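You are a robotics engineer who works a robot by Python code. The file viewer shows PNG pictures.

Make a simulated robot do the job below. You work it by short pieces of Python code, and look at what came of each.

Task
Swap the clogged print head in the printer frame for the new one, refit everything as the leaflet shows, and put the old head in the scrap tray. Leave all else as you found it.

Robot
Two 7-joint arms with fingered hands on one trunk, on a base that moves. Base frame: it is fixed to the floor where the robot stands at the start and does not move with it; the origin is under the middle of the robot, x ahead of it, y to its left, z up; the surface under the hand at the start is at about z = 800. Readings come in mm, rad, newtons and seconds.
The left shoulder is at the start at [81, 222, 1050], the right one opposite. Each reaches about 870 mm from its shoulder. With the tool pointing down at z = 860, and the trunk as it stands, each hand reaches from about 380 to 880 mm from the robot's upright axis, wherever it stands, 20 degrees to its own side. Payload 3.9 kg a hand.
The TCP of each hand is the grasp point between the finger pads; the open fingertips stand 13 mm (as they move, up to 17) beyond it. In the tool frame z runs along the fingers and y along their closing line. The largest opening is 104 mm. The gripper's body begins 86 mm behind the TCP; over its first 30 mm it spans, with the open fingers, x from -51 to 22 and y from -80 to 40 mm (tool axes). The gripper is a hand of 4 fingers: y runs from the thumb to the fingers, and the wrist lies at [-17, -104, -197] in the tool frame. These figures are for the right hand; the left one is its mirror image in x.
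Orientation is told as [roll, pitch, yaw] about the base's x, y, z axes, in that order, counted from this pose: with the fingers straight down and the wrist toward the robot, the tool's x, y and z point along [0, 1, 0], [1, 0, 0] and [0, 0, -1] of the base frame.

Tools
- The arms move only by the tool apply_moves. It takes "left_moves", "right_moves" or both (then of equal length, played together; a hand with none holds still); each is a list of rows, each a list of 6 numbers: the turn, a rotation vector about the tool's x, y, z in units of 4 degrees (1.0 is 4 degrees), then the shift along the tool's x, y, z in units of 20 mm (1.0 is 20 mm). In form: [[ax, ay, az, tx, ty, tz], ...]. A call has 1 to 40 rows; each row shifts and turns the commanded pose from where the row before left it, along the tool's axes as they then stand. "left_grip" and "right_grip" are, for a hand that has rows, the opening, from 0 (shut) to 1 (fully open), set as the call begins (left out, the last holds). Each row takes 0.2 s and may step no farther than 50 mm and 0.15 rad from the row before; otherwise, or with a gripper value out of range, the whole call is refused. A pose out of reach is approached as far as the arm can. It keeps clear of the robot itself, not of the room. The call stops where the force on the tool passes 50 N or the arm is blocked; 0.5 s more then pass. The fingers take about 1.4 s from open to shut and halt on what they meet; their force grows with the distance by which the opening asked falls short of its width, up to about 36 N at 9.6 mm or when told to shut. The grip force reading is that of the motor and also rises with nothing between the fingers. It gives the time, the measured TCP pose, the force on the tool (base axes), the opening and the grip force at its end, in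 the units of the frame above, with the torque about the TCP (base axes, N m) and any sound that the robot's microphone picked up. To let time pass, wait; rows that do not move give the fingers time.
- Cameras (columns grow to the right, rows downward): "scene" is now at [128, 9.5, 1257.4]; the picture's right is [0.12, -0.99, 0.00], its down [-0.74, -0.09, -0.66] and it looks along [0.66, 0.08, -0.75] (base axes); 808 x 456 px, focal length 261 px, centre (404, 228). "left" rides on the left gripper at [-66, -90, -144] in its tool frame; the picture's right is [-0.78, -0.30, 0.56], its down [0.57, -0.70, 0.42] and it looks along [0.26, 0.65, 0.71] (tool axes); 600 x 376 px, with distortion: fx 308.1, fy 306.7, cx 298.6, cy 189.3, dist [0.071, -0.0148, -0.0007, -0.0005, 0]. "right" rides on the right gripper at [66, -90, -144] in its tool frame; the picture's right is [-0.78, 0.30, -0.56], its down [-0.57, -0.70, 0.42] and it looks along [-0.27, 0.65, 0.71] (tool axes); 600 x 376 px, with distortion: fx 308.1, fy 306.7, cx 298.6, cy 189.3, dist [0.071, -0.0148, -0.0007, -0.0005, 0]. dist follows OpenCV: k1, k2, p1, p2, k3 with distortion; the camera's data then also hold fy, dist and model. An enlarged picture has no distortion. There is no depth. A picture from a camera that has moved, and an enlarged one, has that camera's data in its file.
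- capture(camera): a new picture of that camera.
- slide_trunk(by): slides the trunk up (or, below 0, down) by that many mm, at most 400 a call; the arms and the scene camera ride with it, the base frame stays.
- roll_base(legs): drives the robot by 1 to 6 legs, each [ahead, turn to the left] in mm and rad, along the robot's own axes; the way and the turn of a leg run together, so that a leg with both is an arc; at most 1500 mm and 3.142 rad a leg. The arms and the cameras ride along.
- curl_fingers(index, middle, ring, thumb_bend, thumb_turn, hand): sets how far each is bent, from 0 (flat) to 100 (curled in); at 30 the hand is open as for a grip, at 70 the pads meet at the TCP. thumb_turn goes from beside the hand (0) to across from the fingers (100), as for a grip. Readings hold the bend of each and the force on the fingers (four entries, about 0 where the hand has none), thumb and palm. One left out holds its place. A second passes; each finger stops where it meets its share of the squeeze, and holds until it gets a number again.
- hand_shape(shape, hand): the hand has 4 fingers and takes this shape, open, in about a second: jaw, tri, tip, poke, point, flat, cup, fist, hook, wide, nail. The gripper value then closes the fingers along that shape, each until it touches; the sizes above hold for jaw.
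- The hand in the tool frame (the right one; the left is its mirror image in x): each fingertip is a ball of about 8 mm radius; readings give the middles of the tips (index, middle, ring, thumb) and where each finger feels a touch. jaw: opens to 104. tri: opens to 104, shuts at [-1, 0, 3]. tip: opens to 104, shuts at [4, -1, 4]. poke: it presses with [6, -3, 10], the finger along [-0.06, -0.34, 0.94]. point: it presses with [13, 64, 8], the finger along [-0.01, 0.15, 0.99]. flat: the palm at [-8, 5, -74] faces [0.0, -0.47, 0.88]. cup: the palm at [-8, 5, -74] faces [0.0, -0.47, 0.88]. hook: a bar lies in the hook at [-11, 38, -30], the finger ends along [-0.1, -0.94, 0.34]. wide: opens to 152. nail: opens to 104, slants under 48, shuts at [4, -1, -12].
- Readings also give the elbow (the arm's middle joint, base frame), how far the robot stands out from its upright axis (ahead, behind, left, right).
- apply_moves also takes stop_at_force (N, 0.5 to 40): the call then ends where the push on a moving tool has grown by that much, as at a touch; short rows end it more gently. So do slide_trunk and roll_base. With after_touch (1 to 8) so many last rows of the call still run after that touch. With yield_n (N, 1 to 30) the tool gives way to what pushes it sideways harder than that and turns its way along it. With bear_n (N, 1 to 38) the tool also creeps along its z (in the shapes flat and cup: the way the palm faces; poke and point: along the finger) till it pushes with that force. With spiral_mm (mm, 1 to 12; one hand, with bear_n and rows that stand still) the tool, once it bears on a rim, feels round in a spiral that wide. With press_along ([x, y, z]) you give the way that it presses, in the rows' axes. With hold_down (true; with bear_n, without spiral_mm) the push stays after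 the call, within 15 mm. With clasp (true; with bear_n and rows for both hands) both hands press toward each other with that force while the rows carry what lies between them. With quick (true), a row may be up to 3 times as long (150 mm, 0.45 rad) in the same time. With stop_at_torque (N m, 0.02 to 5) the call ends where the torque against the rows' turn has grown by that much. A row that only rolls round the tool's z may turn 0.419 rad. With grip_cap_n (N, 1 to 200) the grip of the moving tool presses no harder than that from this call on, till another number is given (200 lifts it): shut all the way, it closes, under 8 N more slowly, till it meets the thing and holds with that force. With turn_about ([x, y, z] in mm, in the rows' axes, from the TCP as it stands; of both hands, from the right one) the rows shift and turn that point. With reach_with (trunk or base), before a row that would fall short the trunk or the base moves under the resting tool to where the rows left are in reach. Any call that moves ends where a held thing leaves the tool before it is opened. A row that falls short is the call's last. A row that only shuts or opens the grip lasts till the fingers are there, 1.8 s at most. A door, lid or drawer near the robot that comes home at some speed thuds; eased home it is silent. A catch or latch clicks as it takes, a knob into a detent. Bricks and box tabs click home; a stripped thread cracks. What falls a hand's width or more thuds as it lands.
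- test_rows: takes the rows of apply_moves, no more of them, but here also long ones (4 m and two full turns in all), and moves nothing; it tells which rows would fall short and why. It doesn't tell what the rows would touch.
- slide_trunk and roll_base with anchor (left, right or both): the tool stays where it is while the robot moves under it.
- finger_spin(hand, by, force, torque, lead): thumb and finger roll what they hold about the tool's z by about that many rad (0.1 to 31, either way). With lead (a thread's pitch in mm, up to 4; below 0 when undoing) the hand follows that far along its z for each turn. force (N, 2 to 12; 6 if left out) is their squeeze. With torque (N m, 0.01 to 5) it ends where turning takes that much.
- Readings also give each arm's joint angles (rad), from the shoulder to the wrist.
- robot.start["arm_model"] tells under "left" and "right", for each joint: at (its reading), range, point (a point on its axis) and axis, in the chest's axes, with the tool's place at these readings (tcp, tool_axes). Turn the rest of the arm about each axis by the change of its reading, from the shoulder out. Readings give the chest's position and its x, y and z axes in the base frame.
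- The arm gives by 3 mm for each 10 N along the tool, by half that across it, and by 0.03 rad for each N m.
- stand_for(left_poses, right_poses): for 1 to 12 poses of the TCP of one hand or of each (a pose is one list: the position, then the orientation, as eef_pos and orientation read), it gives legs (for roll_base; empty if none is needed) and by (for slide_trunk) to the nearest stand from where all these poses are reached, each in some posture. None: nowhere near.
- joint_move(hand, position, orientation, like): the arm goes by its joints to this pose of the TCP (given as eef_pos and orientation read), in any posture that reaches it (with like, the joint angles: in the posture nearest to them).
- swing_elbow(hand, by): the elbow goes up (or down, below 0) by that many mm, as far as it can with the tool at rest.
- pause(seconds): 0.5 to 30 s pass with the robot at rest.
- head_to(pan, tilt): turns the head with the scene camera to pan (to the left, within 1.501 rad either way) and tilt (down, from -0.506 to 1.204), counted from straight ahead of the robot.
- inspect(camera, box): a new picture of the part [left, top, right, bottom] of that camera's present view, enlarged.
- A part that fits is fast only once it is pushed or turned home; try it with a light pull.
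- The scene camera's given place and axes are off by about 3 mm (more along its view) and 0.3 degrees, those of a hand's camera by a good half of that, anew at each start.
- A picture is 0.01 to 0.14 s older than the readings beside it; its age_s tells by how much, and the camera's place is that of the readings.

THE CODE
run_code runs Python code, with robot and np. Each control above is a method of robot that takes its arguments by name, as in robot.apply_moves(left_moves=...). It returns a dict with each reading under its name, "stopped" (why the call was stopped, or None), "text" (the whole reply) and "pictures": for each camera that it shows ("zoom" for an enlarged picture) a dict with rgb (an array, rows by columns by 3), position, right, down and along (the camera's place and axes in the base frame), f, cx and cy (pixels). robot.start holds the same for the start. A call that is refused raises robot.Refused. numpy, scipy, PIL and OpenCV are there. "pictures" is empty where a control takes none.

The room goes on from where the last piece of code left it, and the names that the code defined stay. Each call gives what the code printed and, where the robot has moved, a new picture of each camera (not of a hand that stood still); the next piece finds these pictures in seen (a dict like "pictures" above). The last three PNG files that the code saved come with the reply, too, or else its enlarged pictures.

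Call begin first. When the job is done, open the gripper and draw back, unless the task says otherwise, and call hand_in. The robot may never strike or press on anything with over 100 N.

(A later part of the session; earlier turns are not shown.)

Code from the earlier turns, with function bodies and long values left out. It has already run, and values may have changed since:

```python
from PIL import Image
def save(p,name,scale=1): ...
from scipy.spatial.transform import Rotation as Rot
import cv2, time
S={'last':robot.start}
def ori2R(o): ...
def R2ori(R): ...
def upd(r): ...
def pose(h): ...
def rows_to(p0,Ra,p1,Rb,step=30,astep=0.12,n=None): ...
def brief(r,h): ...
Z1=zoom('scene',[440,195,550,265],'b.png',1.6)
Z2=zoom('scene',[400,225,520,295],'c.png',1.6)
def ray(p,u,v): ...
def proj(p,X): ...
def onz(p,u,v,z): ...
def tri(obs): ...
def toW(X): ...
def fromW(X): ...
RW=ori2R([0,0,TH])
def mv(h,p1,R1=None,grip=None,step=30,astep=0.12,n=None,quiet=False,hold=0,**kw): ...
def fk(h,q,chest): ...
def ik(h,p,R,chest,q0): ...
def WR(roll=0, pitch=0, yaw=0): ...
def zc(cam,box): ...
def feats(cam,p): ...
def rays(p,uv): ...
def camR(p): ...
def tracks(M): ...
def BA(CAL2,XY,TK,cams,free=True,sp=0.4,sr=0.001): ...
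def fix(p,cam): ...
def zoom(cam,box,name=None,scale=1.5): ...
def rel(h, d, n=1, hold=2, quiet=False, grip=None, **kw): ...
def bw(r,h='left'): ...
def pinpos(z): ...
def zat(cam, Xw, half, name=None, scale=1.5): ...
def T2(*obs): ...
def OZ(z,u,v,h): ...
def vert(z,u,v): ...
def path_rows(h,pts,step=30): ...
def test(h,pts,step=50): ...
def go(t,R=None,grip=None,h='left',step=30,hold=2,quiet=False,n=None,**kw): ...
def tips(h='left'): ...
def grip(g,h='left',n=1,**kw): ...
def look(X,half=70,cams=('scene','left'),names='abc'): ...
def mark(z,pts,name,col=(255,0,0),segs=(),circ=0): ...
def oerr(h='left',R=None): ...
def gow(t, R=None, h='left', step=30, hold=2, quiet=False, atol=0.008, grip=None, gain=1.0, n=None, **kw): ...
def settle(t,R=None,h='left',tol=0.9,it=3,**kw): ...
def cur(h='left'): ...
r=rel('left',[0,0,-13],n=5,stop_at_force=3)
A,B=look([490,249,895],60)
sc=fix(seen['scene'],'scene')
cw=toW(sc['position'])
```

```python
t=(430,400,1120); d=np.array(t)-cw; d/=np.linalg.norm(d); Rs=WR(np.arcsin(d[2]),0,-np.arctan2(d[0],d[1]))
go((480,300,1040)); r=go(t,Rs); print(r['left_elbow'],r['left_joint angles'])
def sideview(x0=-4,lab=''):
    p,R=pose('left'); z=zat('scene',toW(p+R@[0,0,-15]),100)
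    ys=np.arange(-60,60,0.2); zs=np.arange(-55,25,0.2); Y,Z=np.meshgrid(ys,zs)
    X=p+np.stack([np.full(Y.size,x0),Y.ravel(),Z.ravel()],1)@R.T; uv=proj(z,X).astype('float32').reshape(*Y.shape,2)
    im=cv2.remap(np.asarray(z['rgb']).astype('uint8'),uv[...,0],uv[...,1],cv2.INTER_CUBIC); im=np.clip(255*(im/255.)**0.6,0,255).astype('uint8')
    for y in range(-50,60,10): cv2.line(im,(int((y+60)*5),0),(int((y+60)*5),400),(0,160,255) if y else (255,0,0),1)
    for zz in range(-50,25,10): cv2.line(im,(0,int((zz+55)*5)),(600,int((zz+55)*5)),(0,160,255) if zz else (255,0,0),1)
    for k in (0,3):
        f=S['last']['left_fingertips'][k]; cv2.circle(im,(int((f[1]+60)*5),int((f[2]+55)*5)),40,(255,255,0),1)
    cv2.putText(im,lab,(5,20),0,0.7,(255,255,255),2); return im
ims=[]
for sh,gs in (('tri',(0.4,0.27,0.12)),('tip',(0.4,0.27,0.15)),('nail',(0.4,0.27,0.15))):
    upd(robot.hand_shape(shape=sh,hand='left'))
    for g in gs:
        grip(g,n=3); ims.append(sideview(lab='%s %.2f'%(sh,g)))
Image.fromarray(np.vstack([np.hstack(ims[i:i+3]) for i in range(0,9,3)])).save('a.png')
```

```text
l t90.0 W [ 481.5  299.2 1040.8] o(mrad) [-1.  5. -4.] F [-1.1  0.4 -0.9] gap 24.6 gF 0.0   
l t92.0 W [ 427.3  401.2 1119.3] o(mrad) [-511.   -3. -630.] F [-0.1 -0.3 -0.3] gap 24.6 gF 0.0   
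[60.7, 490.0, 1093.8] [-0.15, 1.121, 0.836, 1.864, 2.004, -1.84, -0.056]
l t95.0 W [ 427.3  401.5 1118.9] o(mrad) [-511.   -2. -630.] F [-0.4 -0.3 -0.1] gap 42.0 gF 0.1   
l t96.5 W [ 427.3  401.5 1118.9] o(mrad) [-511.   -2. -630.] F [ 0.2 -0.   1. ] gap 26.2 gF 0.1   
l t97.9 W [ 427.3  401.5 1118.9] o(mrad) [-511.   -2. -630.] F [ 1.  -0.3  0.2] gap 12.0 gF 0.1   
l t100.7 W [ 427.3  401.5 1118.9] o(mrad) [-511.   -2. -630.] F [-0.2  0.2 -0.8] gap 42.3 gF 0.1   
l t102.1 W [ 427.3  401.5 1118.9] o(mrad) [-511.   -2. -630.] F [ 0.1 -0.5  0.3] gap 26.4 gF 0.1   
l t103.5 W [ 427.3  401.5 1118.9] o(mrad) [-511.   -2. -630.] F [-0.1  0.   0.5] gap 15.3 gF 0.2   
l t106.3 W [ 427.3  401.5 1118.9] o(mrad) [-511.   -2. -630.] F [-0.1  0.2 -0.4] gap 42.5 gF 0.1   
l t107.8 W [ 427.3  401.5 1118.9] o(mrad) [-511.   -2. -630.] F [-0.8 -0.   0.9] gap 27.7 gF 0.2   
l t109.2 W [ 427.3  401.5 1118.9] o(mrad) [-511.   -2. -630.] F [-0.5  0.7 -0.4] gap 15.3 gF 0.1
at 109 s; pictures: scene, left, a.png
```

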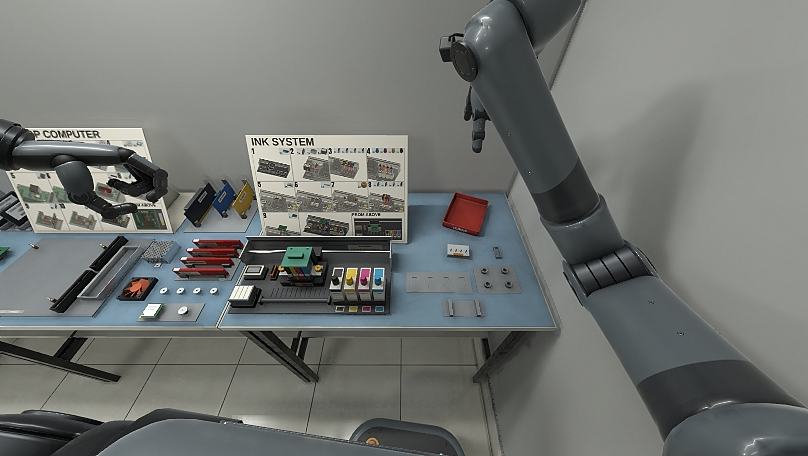

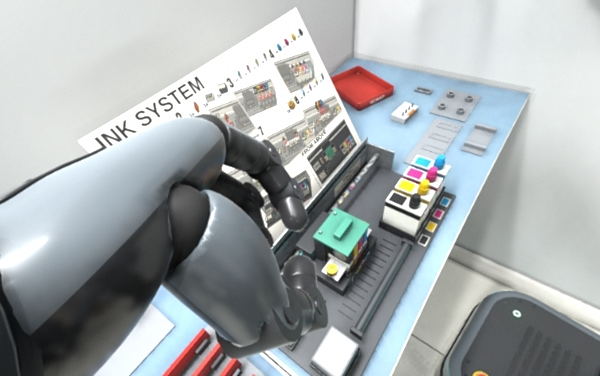

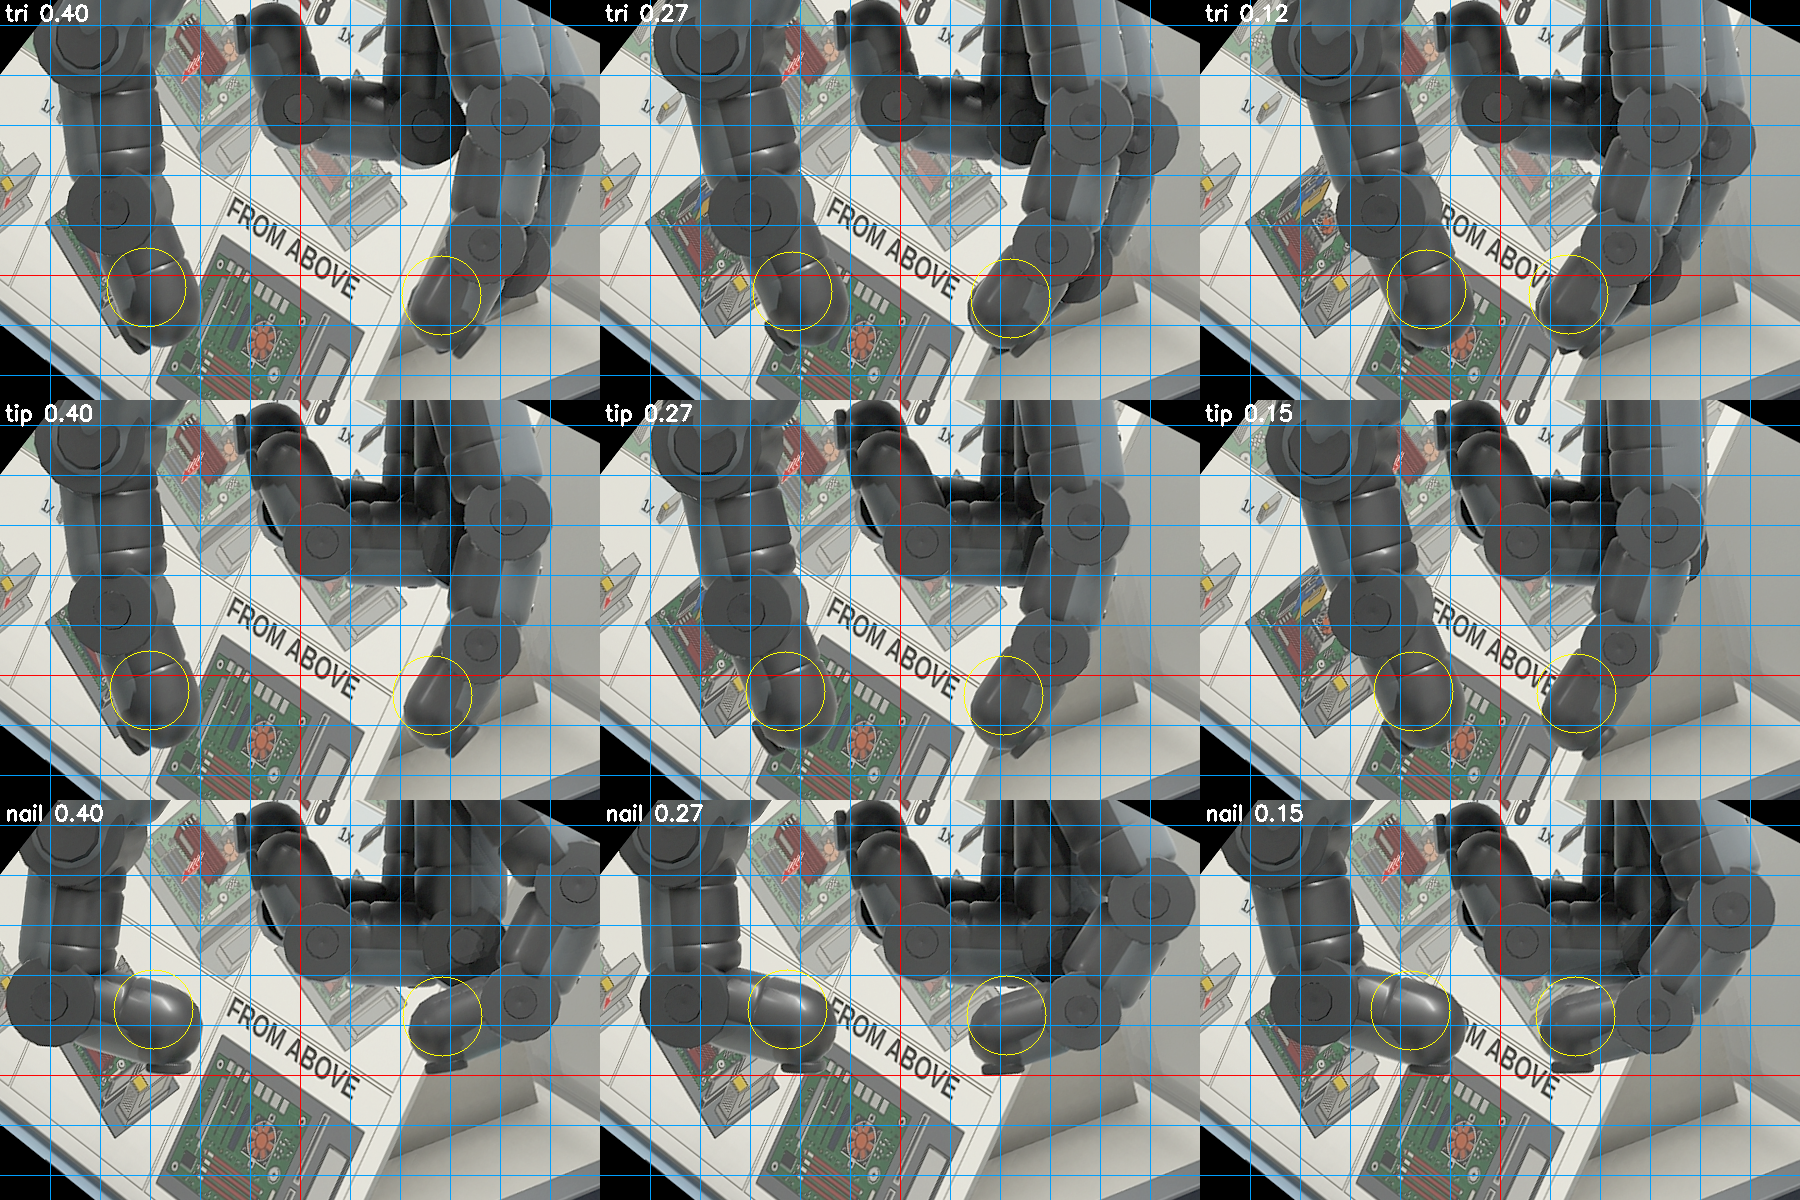

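```python
upd(robot.hand_shape(shape='tri',hand='left')); grip(0.22)
go((480,300,1040)); r=go((489.8,248.7,935)); print(r['left_elbow'],r['left_joint angles'])
settle([489.8,248.7,918])
r=rel('left',[0,0,907.8-cur()[2]],n=4,stop_at_force=3)
r=grip(0.0,n=1,grip_cap_n=14); print(r['text'])
A,B=look([490,249,895],60)
```

```text
l t112.2 W [ 427.3  401.5 1118.9] o(mrad) [-511.   -2. -630.] F [-0.  -0.3 -0.2] gap 21.7 gF 0.0   
l t114.3 W [ 479.5  298.1 1040.8] o(mrad) [5. 3. 1.] F [ 0.2 -0.6  0.1] gap 20.9 gF 0.1   
l t115.6 W [490.  247.5 935.5] o(mrad) [-5. -3.  2.] F [0.2 0.1 0. ] gap 20.9 gF 0.0   
[61.1, 508.0, 1148.6] [-0.239, 1.422, -0.14, 2.463, 0.614, -1.11, 1.131]
l t117.0 W [490.  248.6 918.1] o(mrad) [-5. -3.  2.] F [0.9 0.4 0.3] gap 20.9 gF 0.1   
l t118.4 W [491.7 249.2 908.4] o(mrad) [-5. -3.  2.] F [-0.5 -0.2  0.6] gap 20.9 gF 0.1   
l t119.9 W [491.9 249.2 908. ] o(mrad) [-5. -3.  2.] F [ 0.6 -1.3  0.5] gap 7.6 gF 13.6   
time_s: 119.9
left_eef_pos: [458.8, 305.8, 908.0]
left_orientation: [-0.005, -0.003, 0.121]
left_force: [0.7, -1.2, 0.5]
left_mean force: [0.65, 0.09, 0.1]
left_wrist_torque: [0.01, -0.02, 0.02]
left_finger_gap: 7.6
left_gripper_force: 13.6
left_shape: tri
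left_bend: [68.0, 68.0, 99.0, 66.0, 100.0]
left_finger forces: [7.8, 5.4, 0.1, 0.0, 12.4, 0.0]
left_fingertips: [[-8.3, 10.2, 4.0], [11.1, 10.6, 2.9], [30.2, -7.0, -59.8], [-0.4, -13.1, 1.6]]
left_touch: [[-7.4, 4.8, 3.8], [11.4, 4.7, 3.4], -, [-0.4, -7.3, 2.1]]
left_joint angles: [-0.218, 1.379, -0.237, 2.421, 0.524, -1.079, 1.136]
left_elbow: [64.4, 505.3, 1136.2]
right_eef_pos: [612.8, -73.9, 1161.1]
right_orientation: [0.001, 0.001, -0.001]
right_force: [-0.2, 0.3, 0.9]
right_mean force: [-0.05, 0.1, -0.15]
right_wrist_torque: [0.02, -0.02, -0.02]
right_finger_gap: 103.6
right_gripper_force: 0.2
right_shape: jaw
right_bend: [30.0, 30.0, 30.0, 30.0, 98.0]
right_finger forces: [0.1, 0.0, 0.1, 0.0, 0.1, 0.0]
right_fingertips: [[12.4, 59.1, 2.5], [-11.3, 59.6, 4.2], [-34.5, 59.8, 0.1], [0.2, -60.3, 1.5]]
right_joint angles: [1.042, 0.332, -0.384, 1.787, 0.429, -2.004, 0.747]
right_elbow: [350.4, -256.7, 1088.6]
left joints allow a turn about the tool's z of: [4.189, -1.745]
trunk travel left (down, up): [-653.0, 287.0]
robot x, y, heading: [0.5, 3.0, -0.003]
stands out: [691.0, 235.0, 582.0, 321.0]
chest position: [0.6, -0.8, 1198.4]
chest axes: [[1.0, -0.0001, -0.0004], [0.0001, 1.0, -0.0001], [0.0004, 0.0001, 1.0]]
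head pan, tilt: [0.12, 0.846]
at 120 s; pictures: scene, left, a.png, b.png
```

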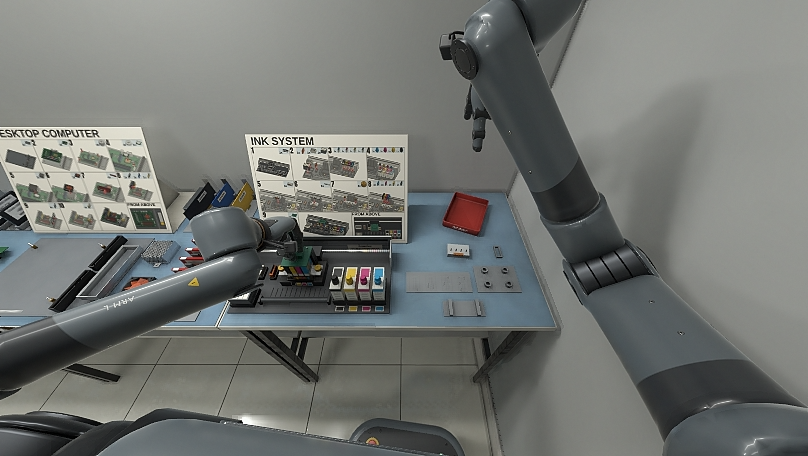

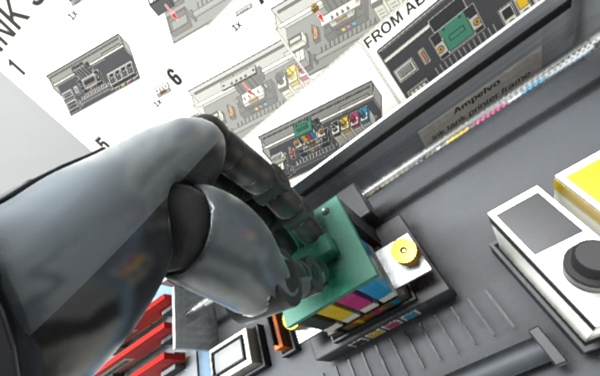

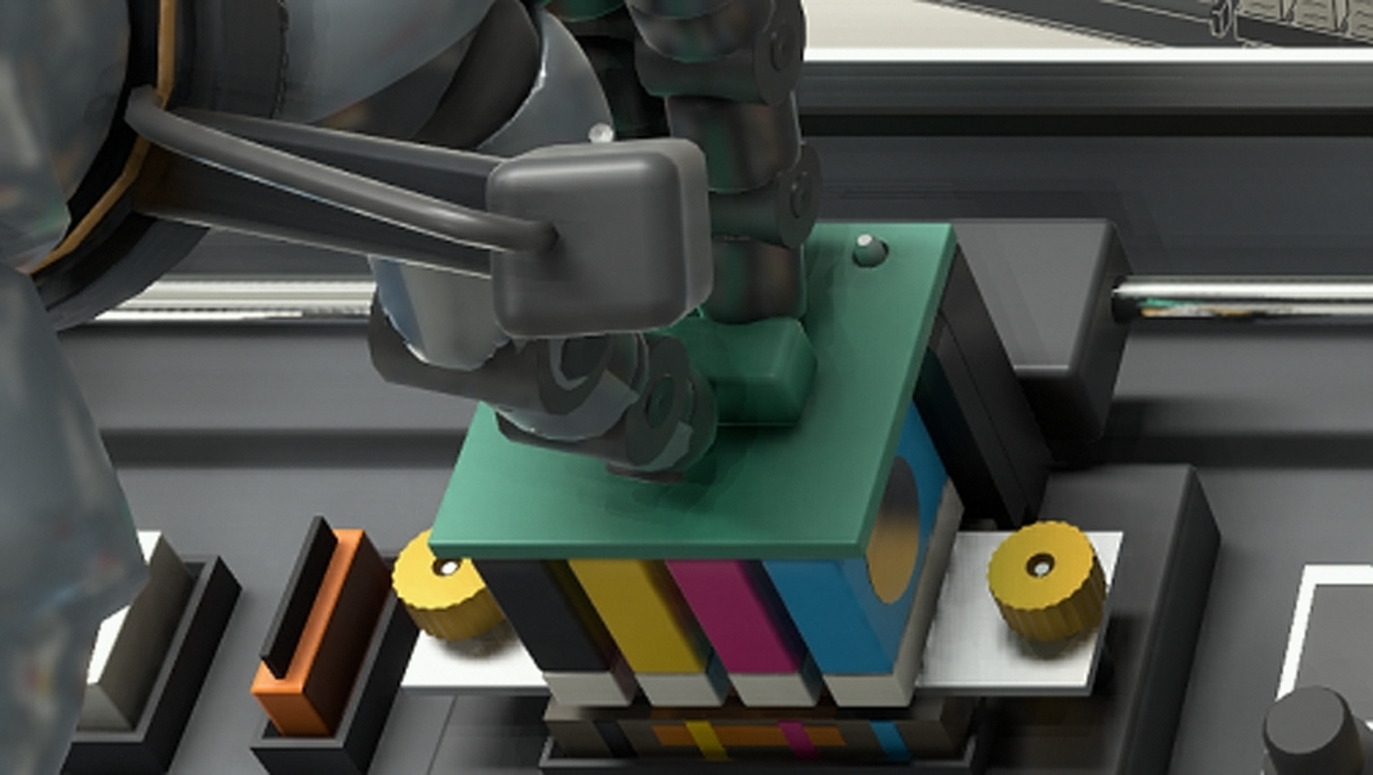

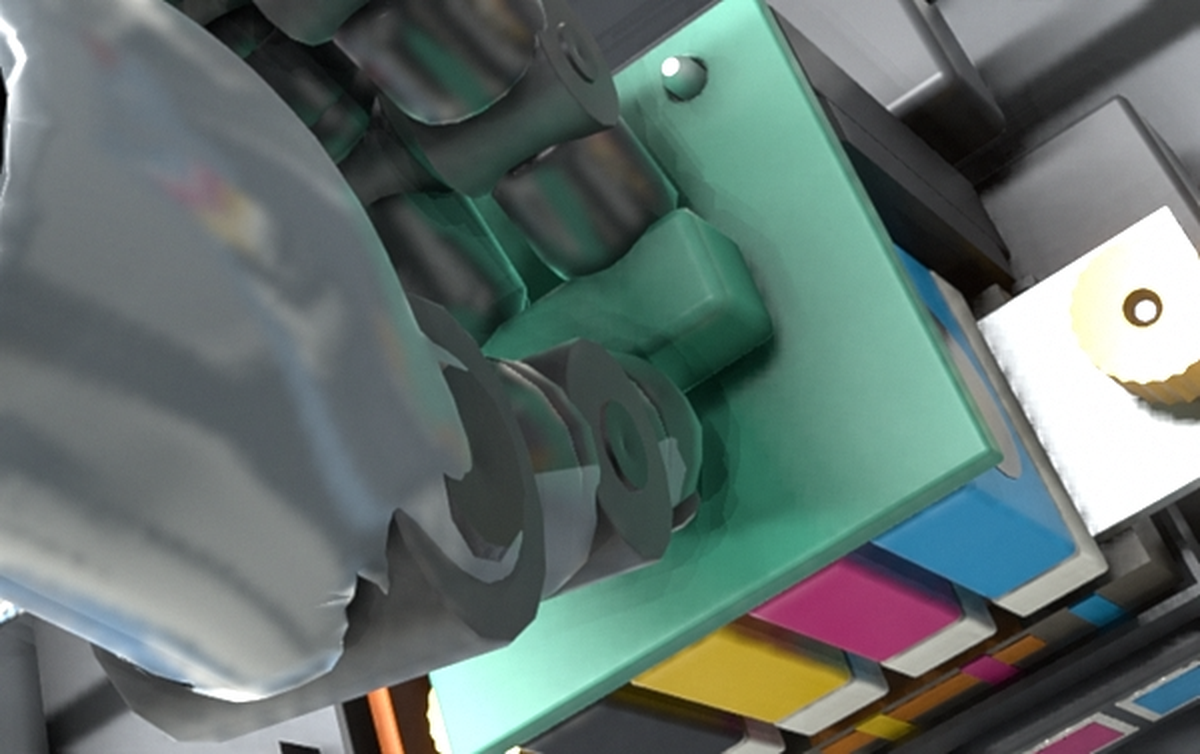

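```python
REF={'cover':dict(pose=pose('left'),A=A,B=B)}
def fm(r,h='left'): return toW(r.get(h+'_mean force',r[h+'_force']))
for i in range(4):
    r=rel('left',[0,0,3],n=2,hold=3,stop_at_force=12); print('   mean',fm(r))
A,B=look([490,249,900],60)
```

```text
l t121.1 W [491.8 249.4 908.8] o(mrad) [-7. -1.  2.] F [ 1.9 -2.3 -5.4] gap 7.5 gF 13.8   
   mean [ 0.27 -1.22 -5.35]
l t122.3 W [491.6 248.7 915.4] o(mrad) [-5. -4. -1.] F [-0.6  1.2  0.7] gap 7.3 gF 14.0   
   mean [ 0.57 -0.47 -0.12]
l t123.5 W [492.1 248.  916.4] o(mrad) [-5. -4. -1.] F [-0.1  0.1  0.3] gap 7.3 gF 14.0   
   mean [ 0.1   0.15 -0.08]
l t124.7 W [491.7 249.7 920.2] o(mrad) [-5. -4. -1.] F [ 0.3 -0.1 -0.9] gap 7.3 gF 13.8   
   mean [ 0.15 -0.18  0.14]
at 125 s; pictures: scene, left, a.png, b.png
```

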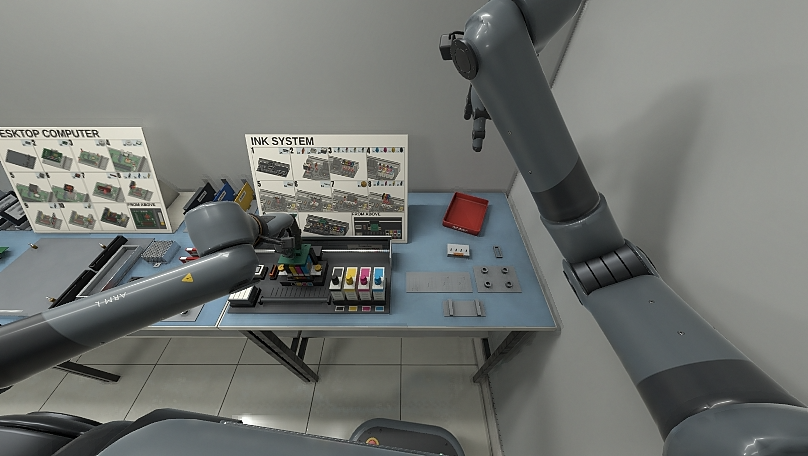

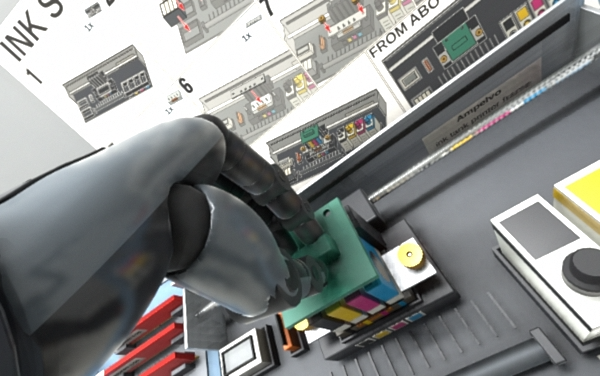

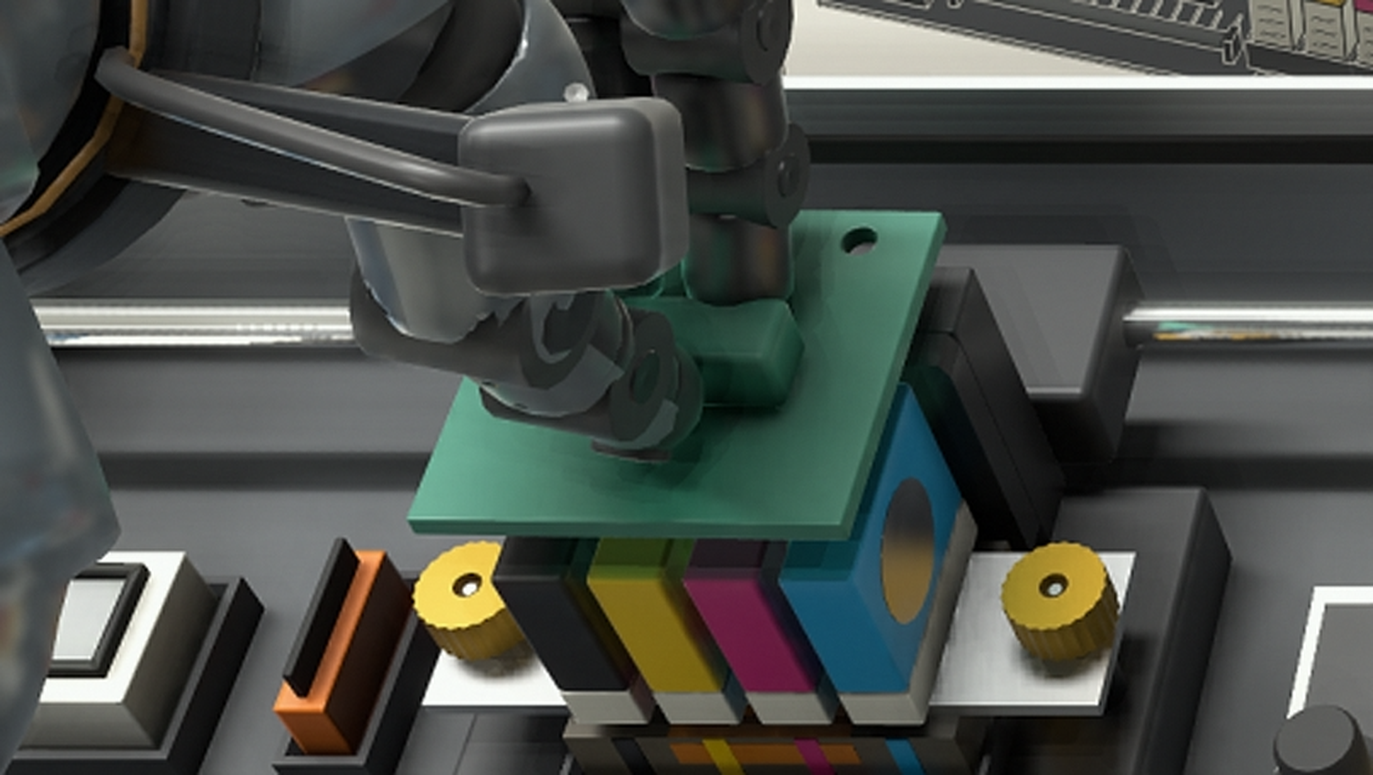

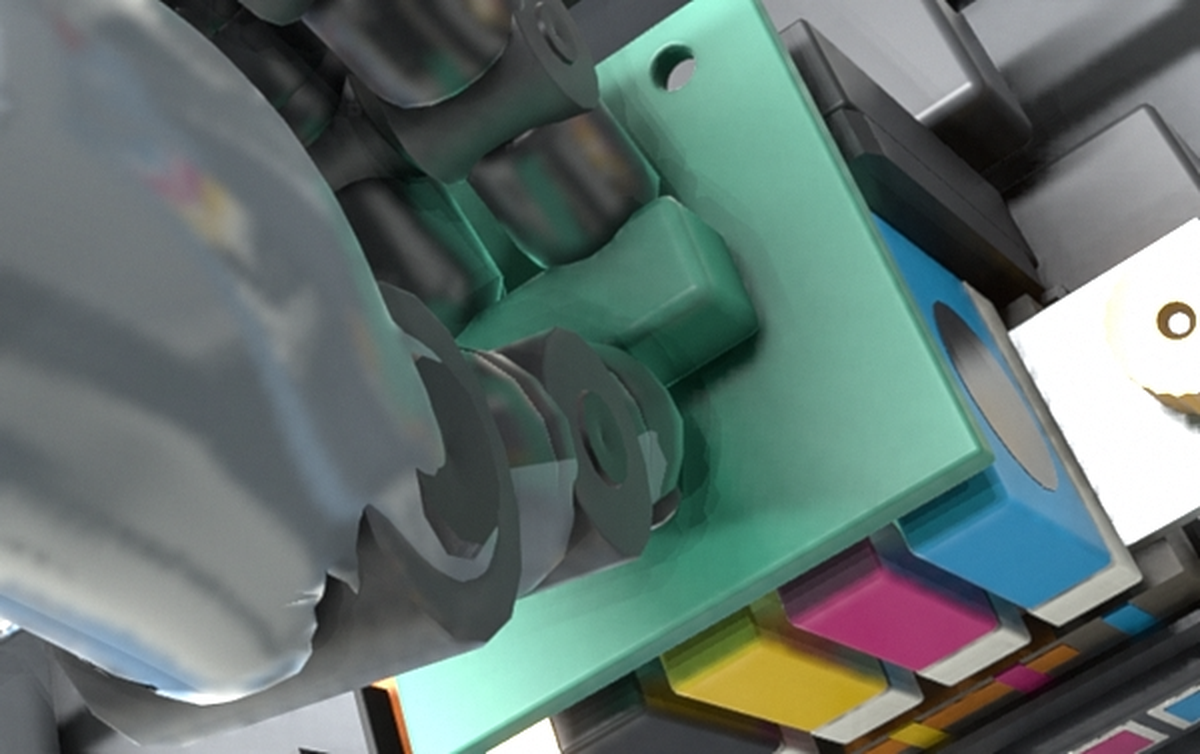

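```python
def route(pts,h='left',step=25,hold=2,check=True,**kw):
    pts=[(t,RW) if not (isinstance(t,tuple) and len(t)==2) else t for t in pts]
    if check:
        s=test(h,pts)
        if 'every row' not in s: print('NOT RUN:',s); return None
    rows=path_rows(h,pts,step)+[[0]*6]*hold
    for i in range(0,len(rows),40):
        r=upd(robot.apply_moves(**{h+'_moves':rows[i:i+40]},**kw))
        if r['stopped']: break
    bw(r,h); print('  elbow',r[h+'_elbow'],r[h+'_joint angles']); return r
r=route([(491,249,948),(495,0,948),(530,-60,880),(553,-65,835)])
A,B=look([553,-65,810],70)
```

```text
l t129.3 W [553.1 -65.6 835.5] o(mrad) [-1.  2.  2.] F [-0.7 -0.5 -0.4] gap 6.1 gF 13.4   
  elbow [289.4, 311.8, 1021.1] [0.745, 0.506, -1.168, 1.77, 0.234, -1.463, 1.454]
at 129 s; pictures: scene, left, a.png, b.png
```

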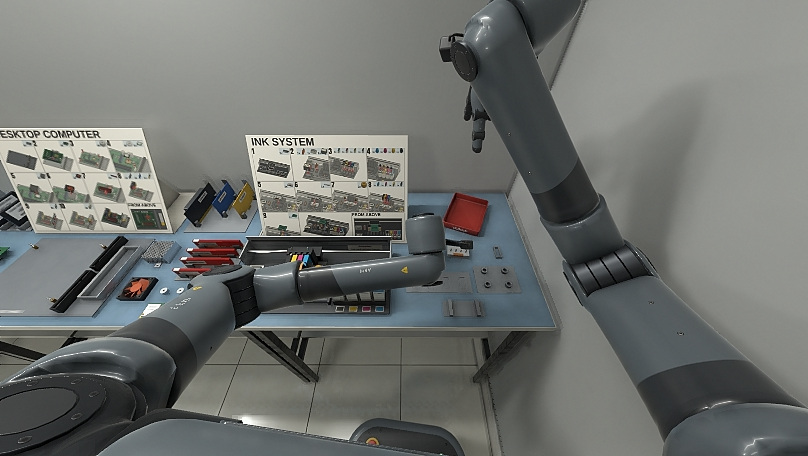

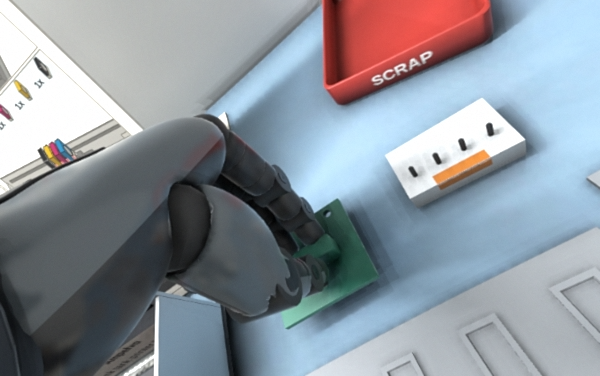

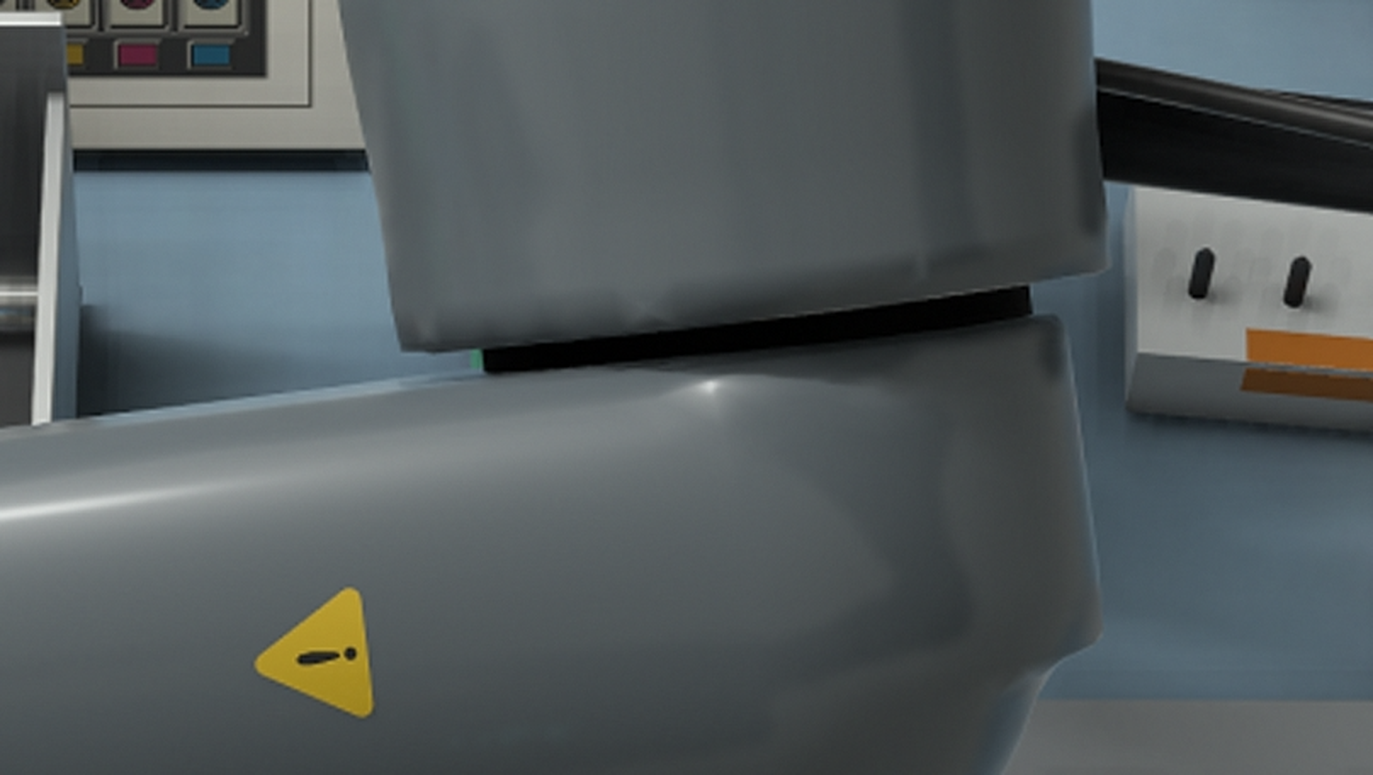

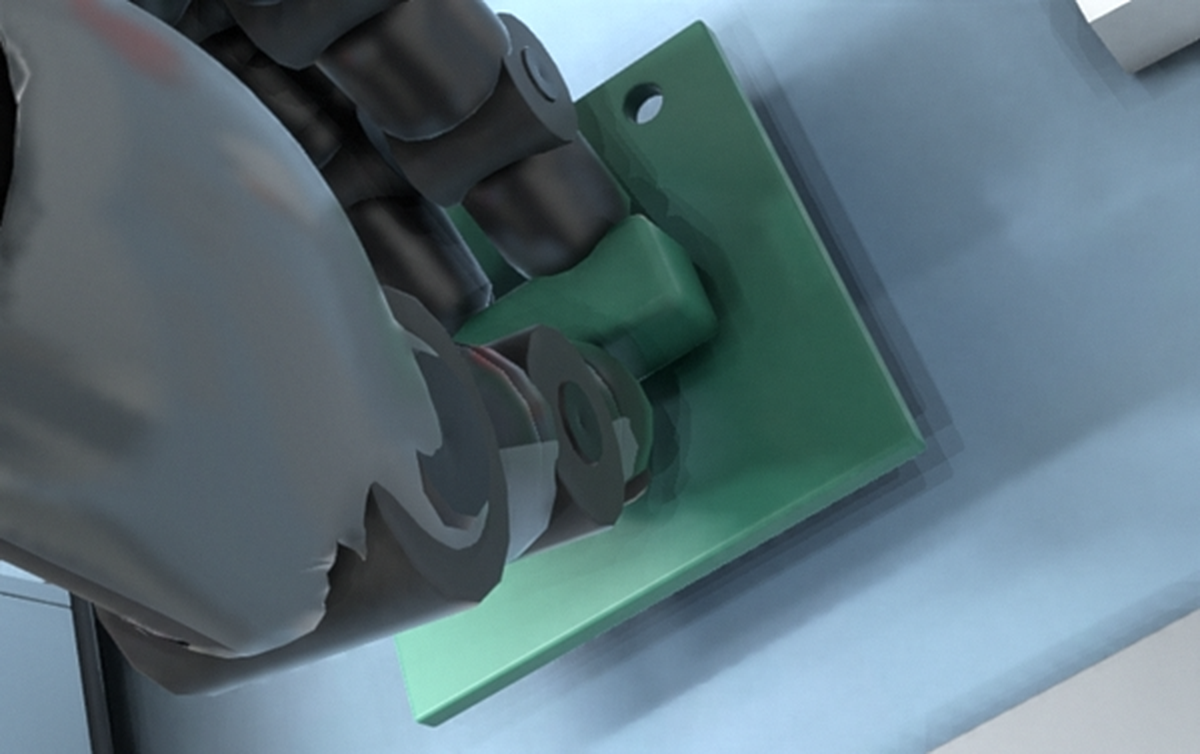

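```python
r=rel('left',[0,0,-12],n=2,hold=0)
r=rel('left',[0,0,-10],n=10,hold=0,stop_at_force=2.5)
r=upd(robot.pause(seconds=0.6)); bw(r); print(fm(r))
REF['cover']['down']=pose('left')
```

```text
l t130.1 W [552.9 -66.1 822.5] o(mrad) [-1.  2.  2.] F [ 0.1  0.2 -0.4] gap 6.1 gF 14.2   
l t132.2 W [553.  -65.6 818.4] o(mrad) [-1.  1.  2.] F [-1.1  0.2 -0.1] gap 4.3 gF 13.7 stopped in row 8 (left hand): the force on the tool changed by as much as was asked; the commanded pose now lies on the row's line, as far along as the tool got  
l t132.8 W [553.  -65.6 818.4] o(mrad) [-1.  1.  2.] F [0.2 0.5 1.7] gap 4.3 gF 14.6   
[-0.44 -0.19  1.66]
at 133 s; pictures: scene, left
```

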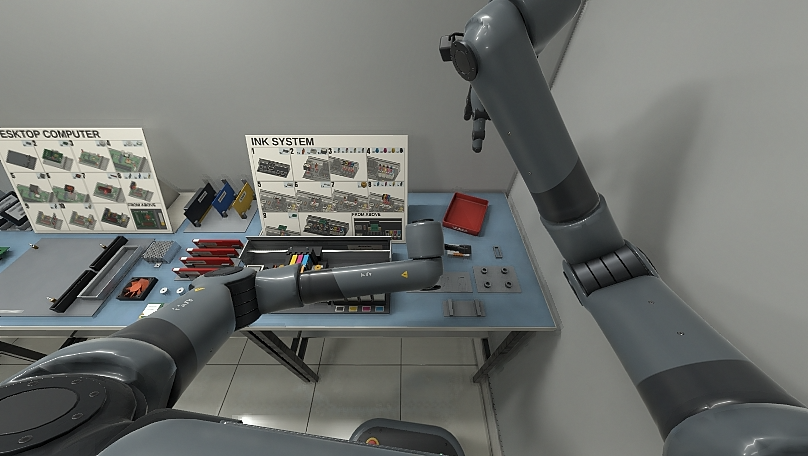

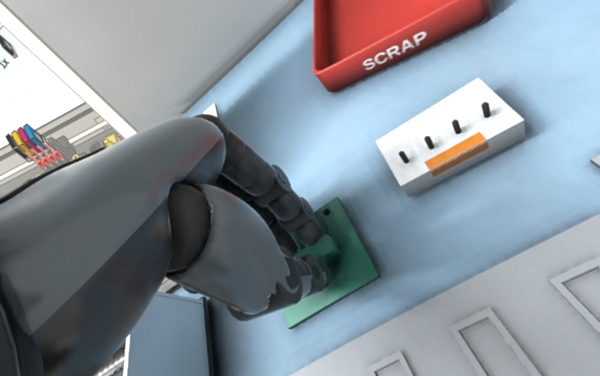

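```python
grip(0.22,n=3)
rel('left',[0,0,45],n=3)
CV1=zat('left',[555,-70,805],70,'a.png',2)
NH1=zat('left',[570,-160,810],55,'b.png',2)
route([(500,-40,880)])
RS1=zat('left',[472,-100,800],100,'c.png',2.4)
```

```text
l t134.6 W [552.3 -65.2 818.9] o(mrad) [-1.  1.  2.] F [-0.1 -0.5 -0.8] gap 20.6 gF 0.1   
l t135.6 W [552.2 -65.6 863.2] o(mrad) [-1.  2.  2.] F [0.3 0.1 0.5] gap 20.6 gF 0.1   
l t136.8 W [500.  -40.7 881.6] o(mrad) [-1.  1.  2.] F [-0.1  0.5  0. ] gap 20.6 gF 0.1   
  elbow [270.7, 345.8, 1021.5] [0.689, 0.614, -1.136, 2.068, 0.234, -1.637, 1.477]
at 137 s; pictures: scene, left, a.png, b.png, c.png
```

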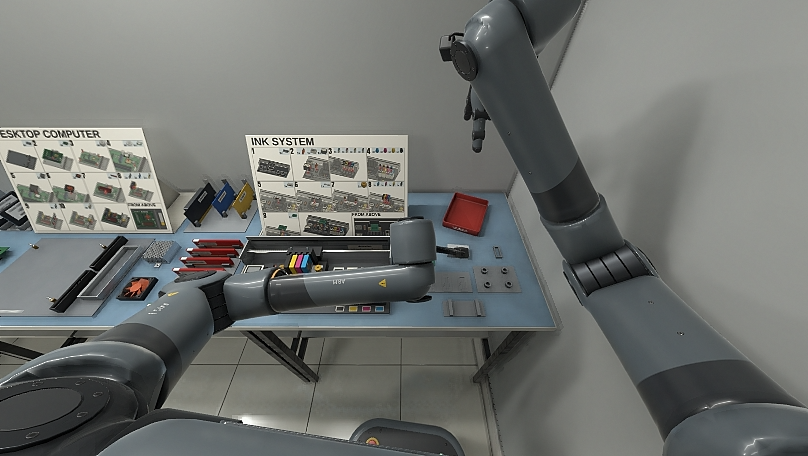

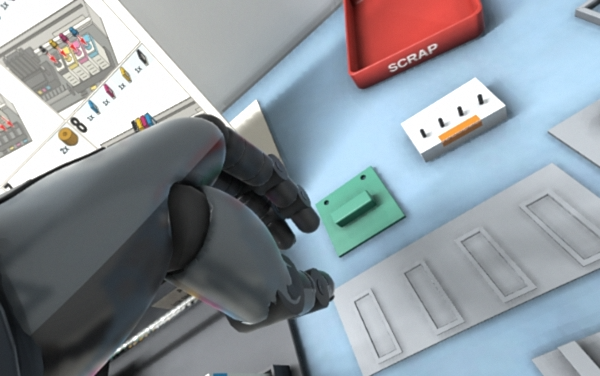

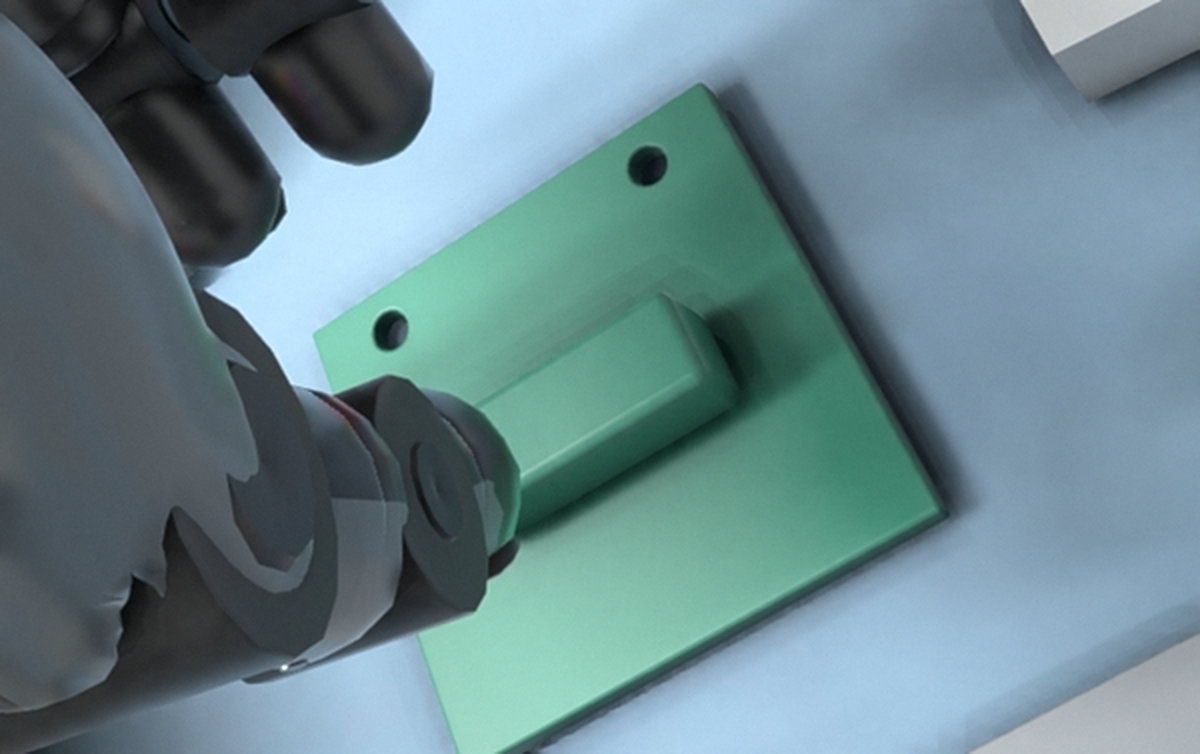

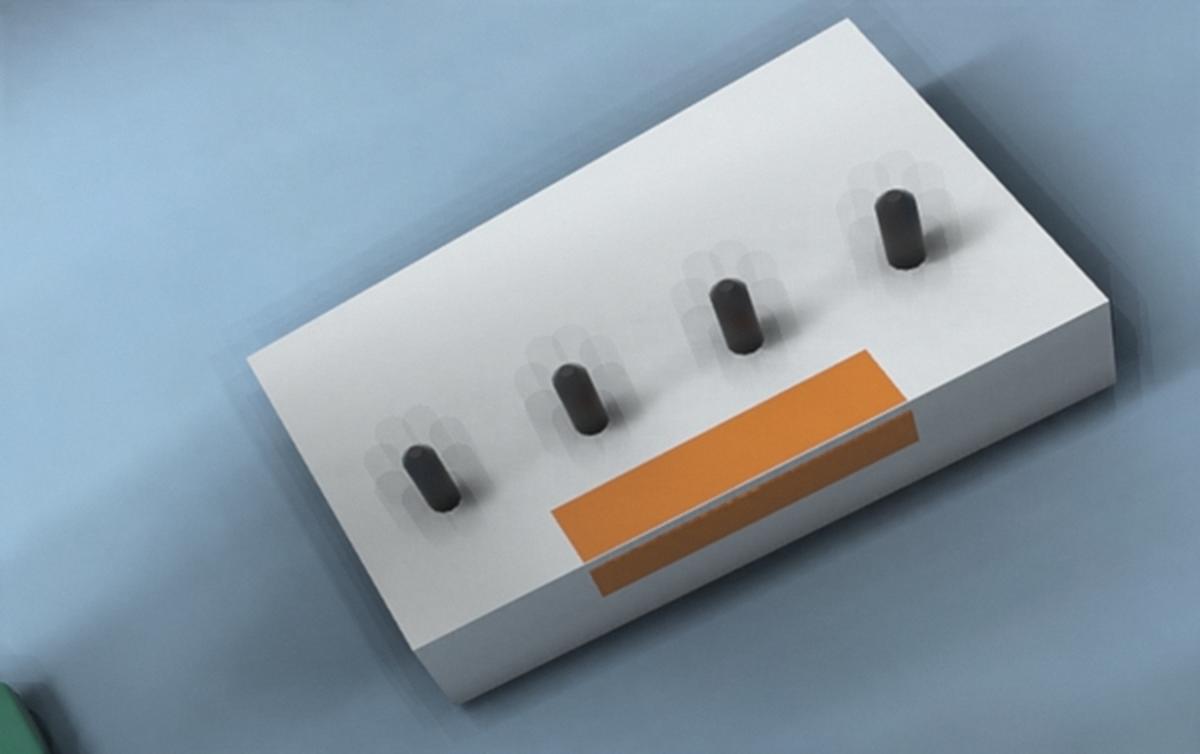

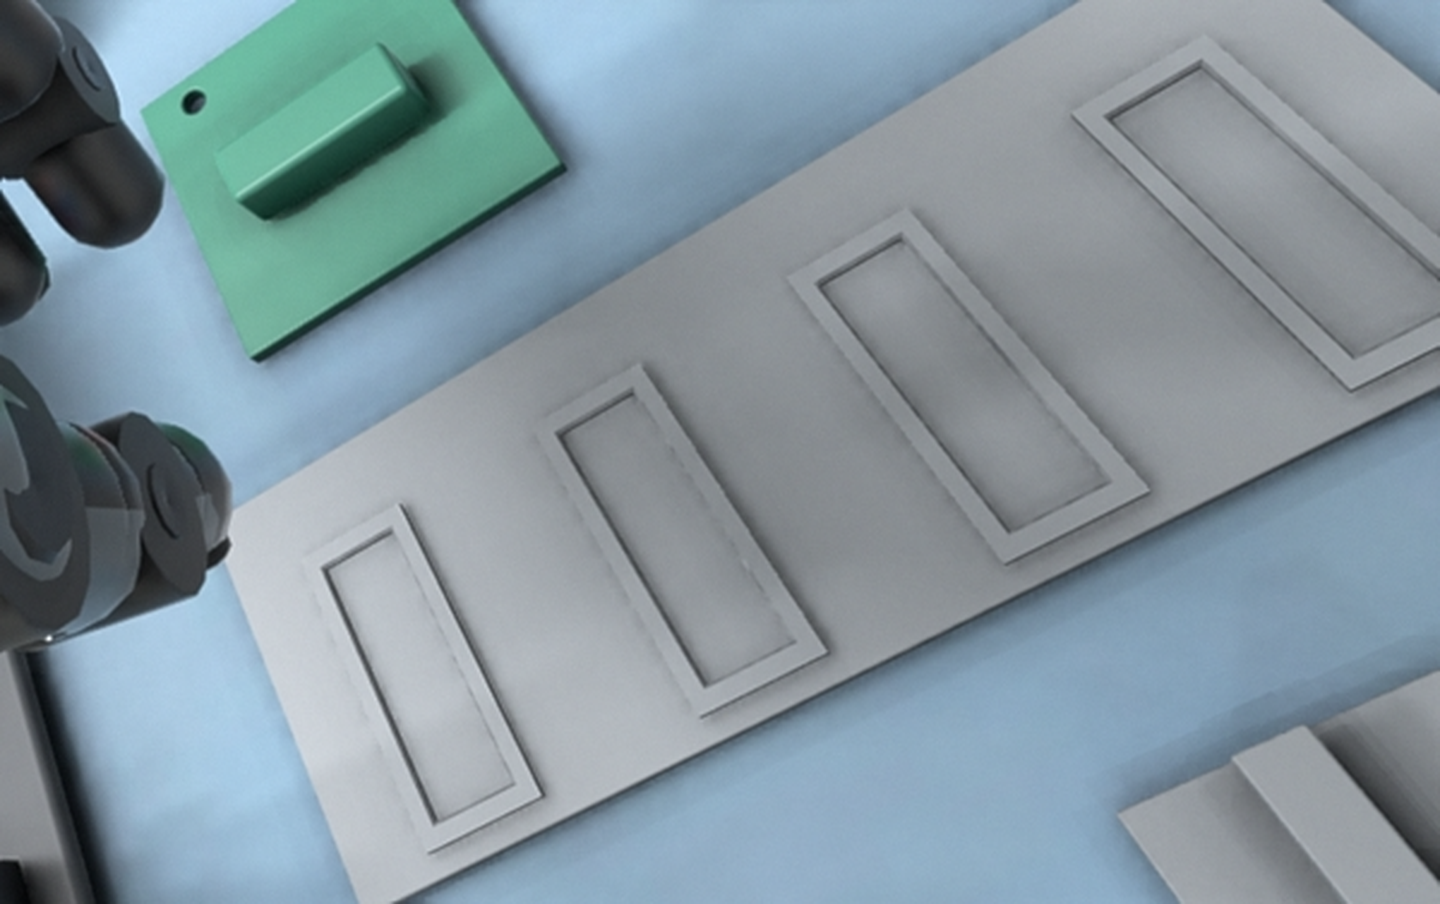

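```python
Z2f=fix(Z2,'scene'); Z2f['scale']=1.6; Z1f=fix(Z1,'scene'); Z1f['scale']=1.6
print('slot tri',T2((Z2f,165,168),(RS1,321,568)),T2((Z2f,757,168),(RS1,1105,116)),T2((Z2f,95,341),(RS1,363,904)))
for n,(u,v) in {'s1BL':(321,568),'s1BR':(391,528),'s1FL':(434,823),'s1FR':(515,785),'s2BL':(557,433),'s2BR':(635,388),'s2FL':(704,688),'s2FR':(797,644),'s3BL':(816,283),'s3BR':(903,232),'s3FL':(1010,533),'s3FR':(1113,484),'s4BL':(1105,116),'s4BR':(1202,60),'s4FL':(1354,358)}.items(): print(n,OZ(RS1,u,v,802.5))
print('cover',[OZ(CV1,u,v,801.3) for u,v in ((646,165),(391,331),(701,84),(946,510))])
for n,a,b in (('BL',(235,108),(248,358)),('BR',(495,126),(848,18)),('FR',(508,237),(1108,300)),('FL',(240,218),(414,650)),('FLb',(231,262),(460,704)),('FRb',(497,281),(1115,383))): print(n,T2((Z1f,*a),(NH1,*b)),OZ(NH1,*b,813.3 if len(n)==2 else 798.3))
r=route([(495,0,950),(490,200,955),(490,300,950)])
A=zat('scene',[490,249,870],100,'a.png',2); B=zat('left',[490,249,875],60,'b.png',2.4)
```

```text
slot tri (array([490.62, -31.03, 800.16]), [0.74, 0.74]) (array([ 488.87, -156.86,  803.35]), [0.82, 0.82]) (array([447.94, -15.7 , 797.42]), [0.52, 0.52])
s1BL [489.26 -32.45 802.5 ]
s1BR [489.19 -45.37 802.5 ]
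s1FL [451.64 -32.56 802.5 ]
s1FR [451.29 -45.38 802.5 ]
s2BL [489.05 -74.48 802.5 ]
s2BR [489.03 -87.5  802.5 ]
s2FL [451.37 -74.13 802.5 ]
s2FR [451.04 -87.22 802.5 ]
s3BL [ 489.07 -116.18  802.5 ]
s3BR [ 489.14 -129.29  802.5 ]
s3FL [ 451.29 -116.12  802.5 ]
s3FR [ 450.97 -128.93  802.5 ]
s4BL [ 489.04 -157.87  802.5 ]
s4BR [ 489.02 -170.86  802.5 ]
s4FL [ 451.27 -157.84  802.5 ]
cover [array([577.75, -85.28, 801.3 ]), array([577.57, -45.54, 801.3 ]), array([583.02, -96.12, 801.3 ]), array([525.49, -96.57, 801.3 ])]
BL (array([ 592.06, -135.07,  813.49]), [0.67, 0.67]) [ 591.67 -135.59  813.3 ]
BR (array([ 584.28, -193.86,  815.8 ]), [0.35, 0.35]) [ 585.82 -195.03  813.3 ]
FR (array([ 549.55, -190.43,  814.87]), [0.49, 0.49]) [ 550.2  -191.41  813.3 ]
FL (array([ 556.27, -131.48,  813.56]), [0.54, 0.54]) [ 556.08 -131.93  813.3 ]
FLb (array([ 556.34, -131.76,  798.89]), [0.69, 0.69]) [ 556.22 -132.35  798.3 ]
FRb (array([ 549.33, -190.66,  800.62]), [0.11, 0.11]) [ 550.28 -191.43  798.3 ]
l t141.0 W [490.6 301.1 950.7] o(mrad) [-1.  2.  2.] F [-0.8  0.5 -0.2] gap 20.6 gF 0.1   
  elbow [28.5, 508.9, 1161.2] [-0.482, 1.4, 0.162, 2.417, 0.75, -1.042, 0.955]
at 141 s; pictures: scene, left, a.png, b.png
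```

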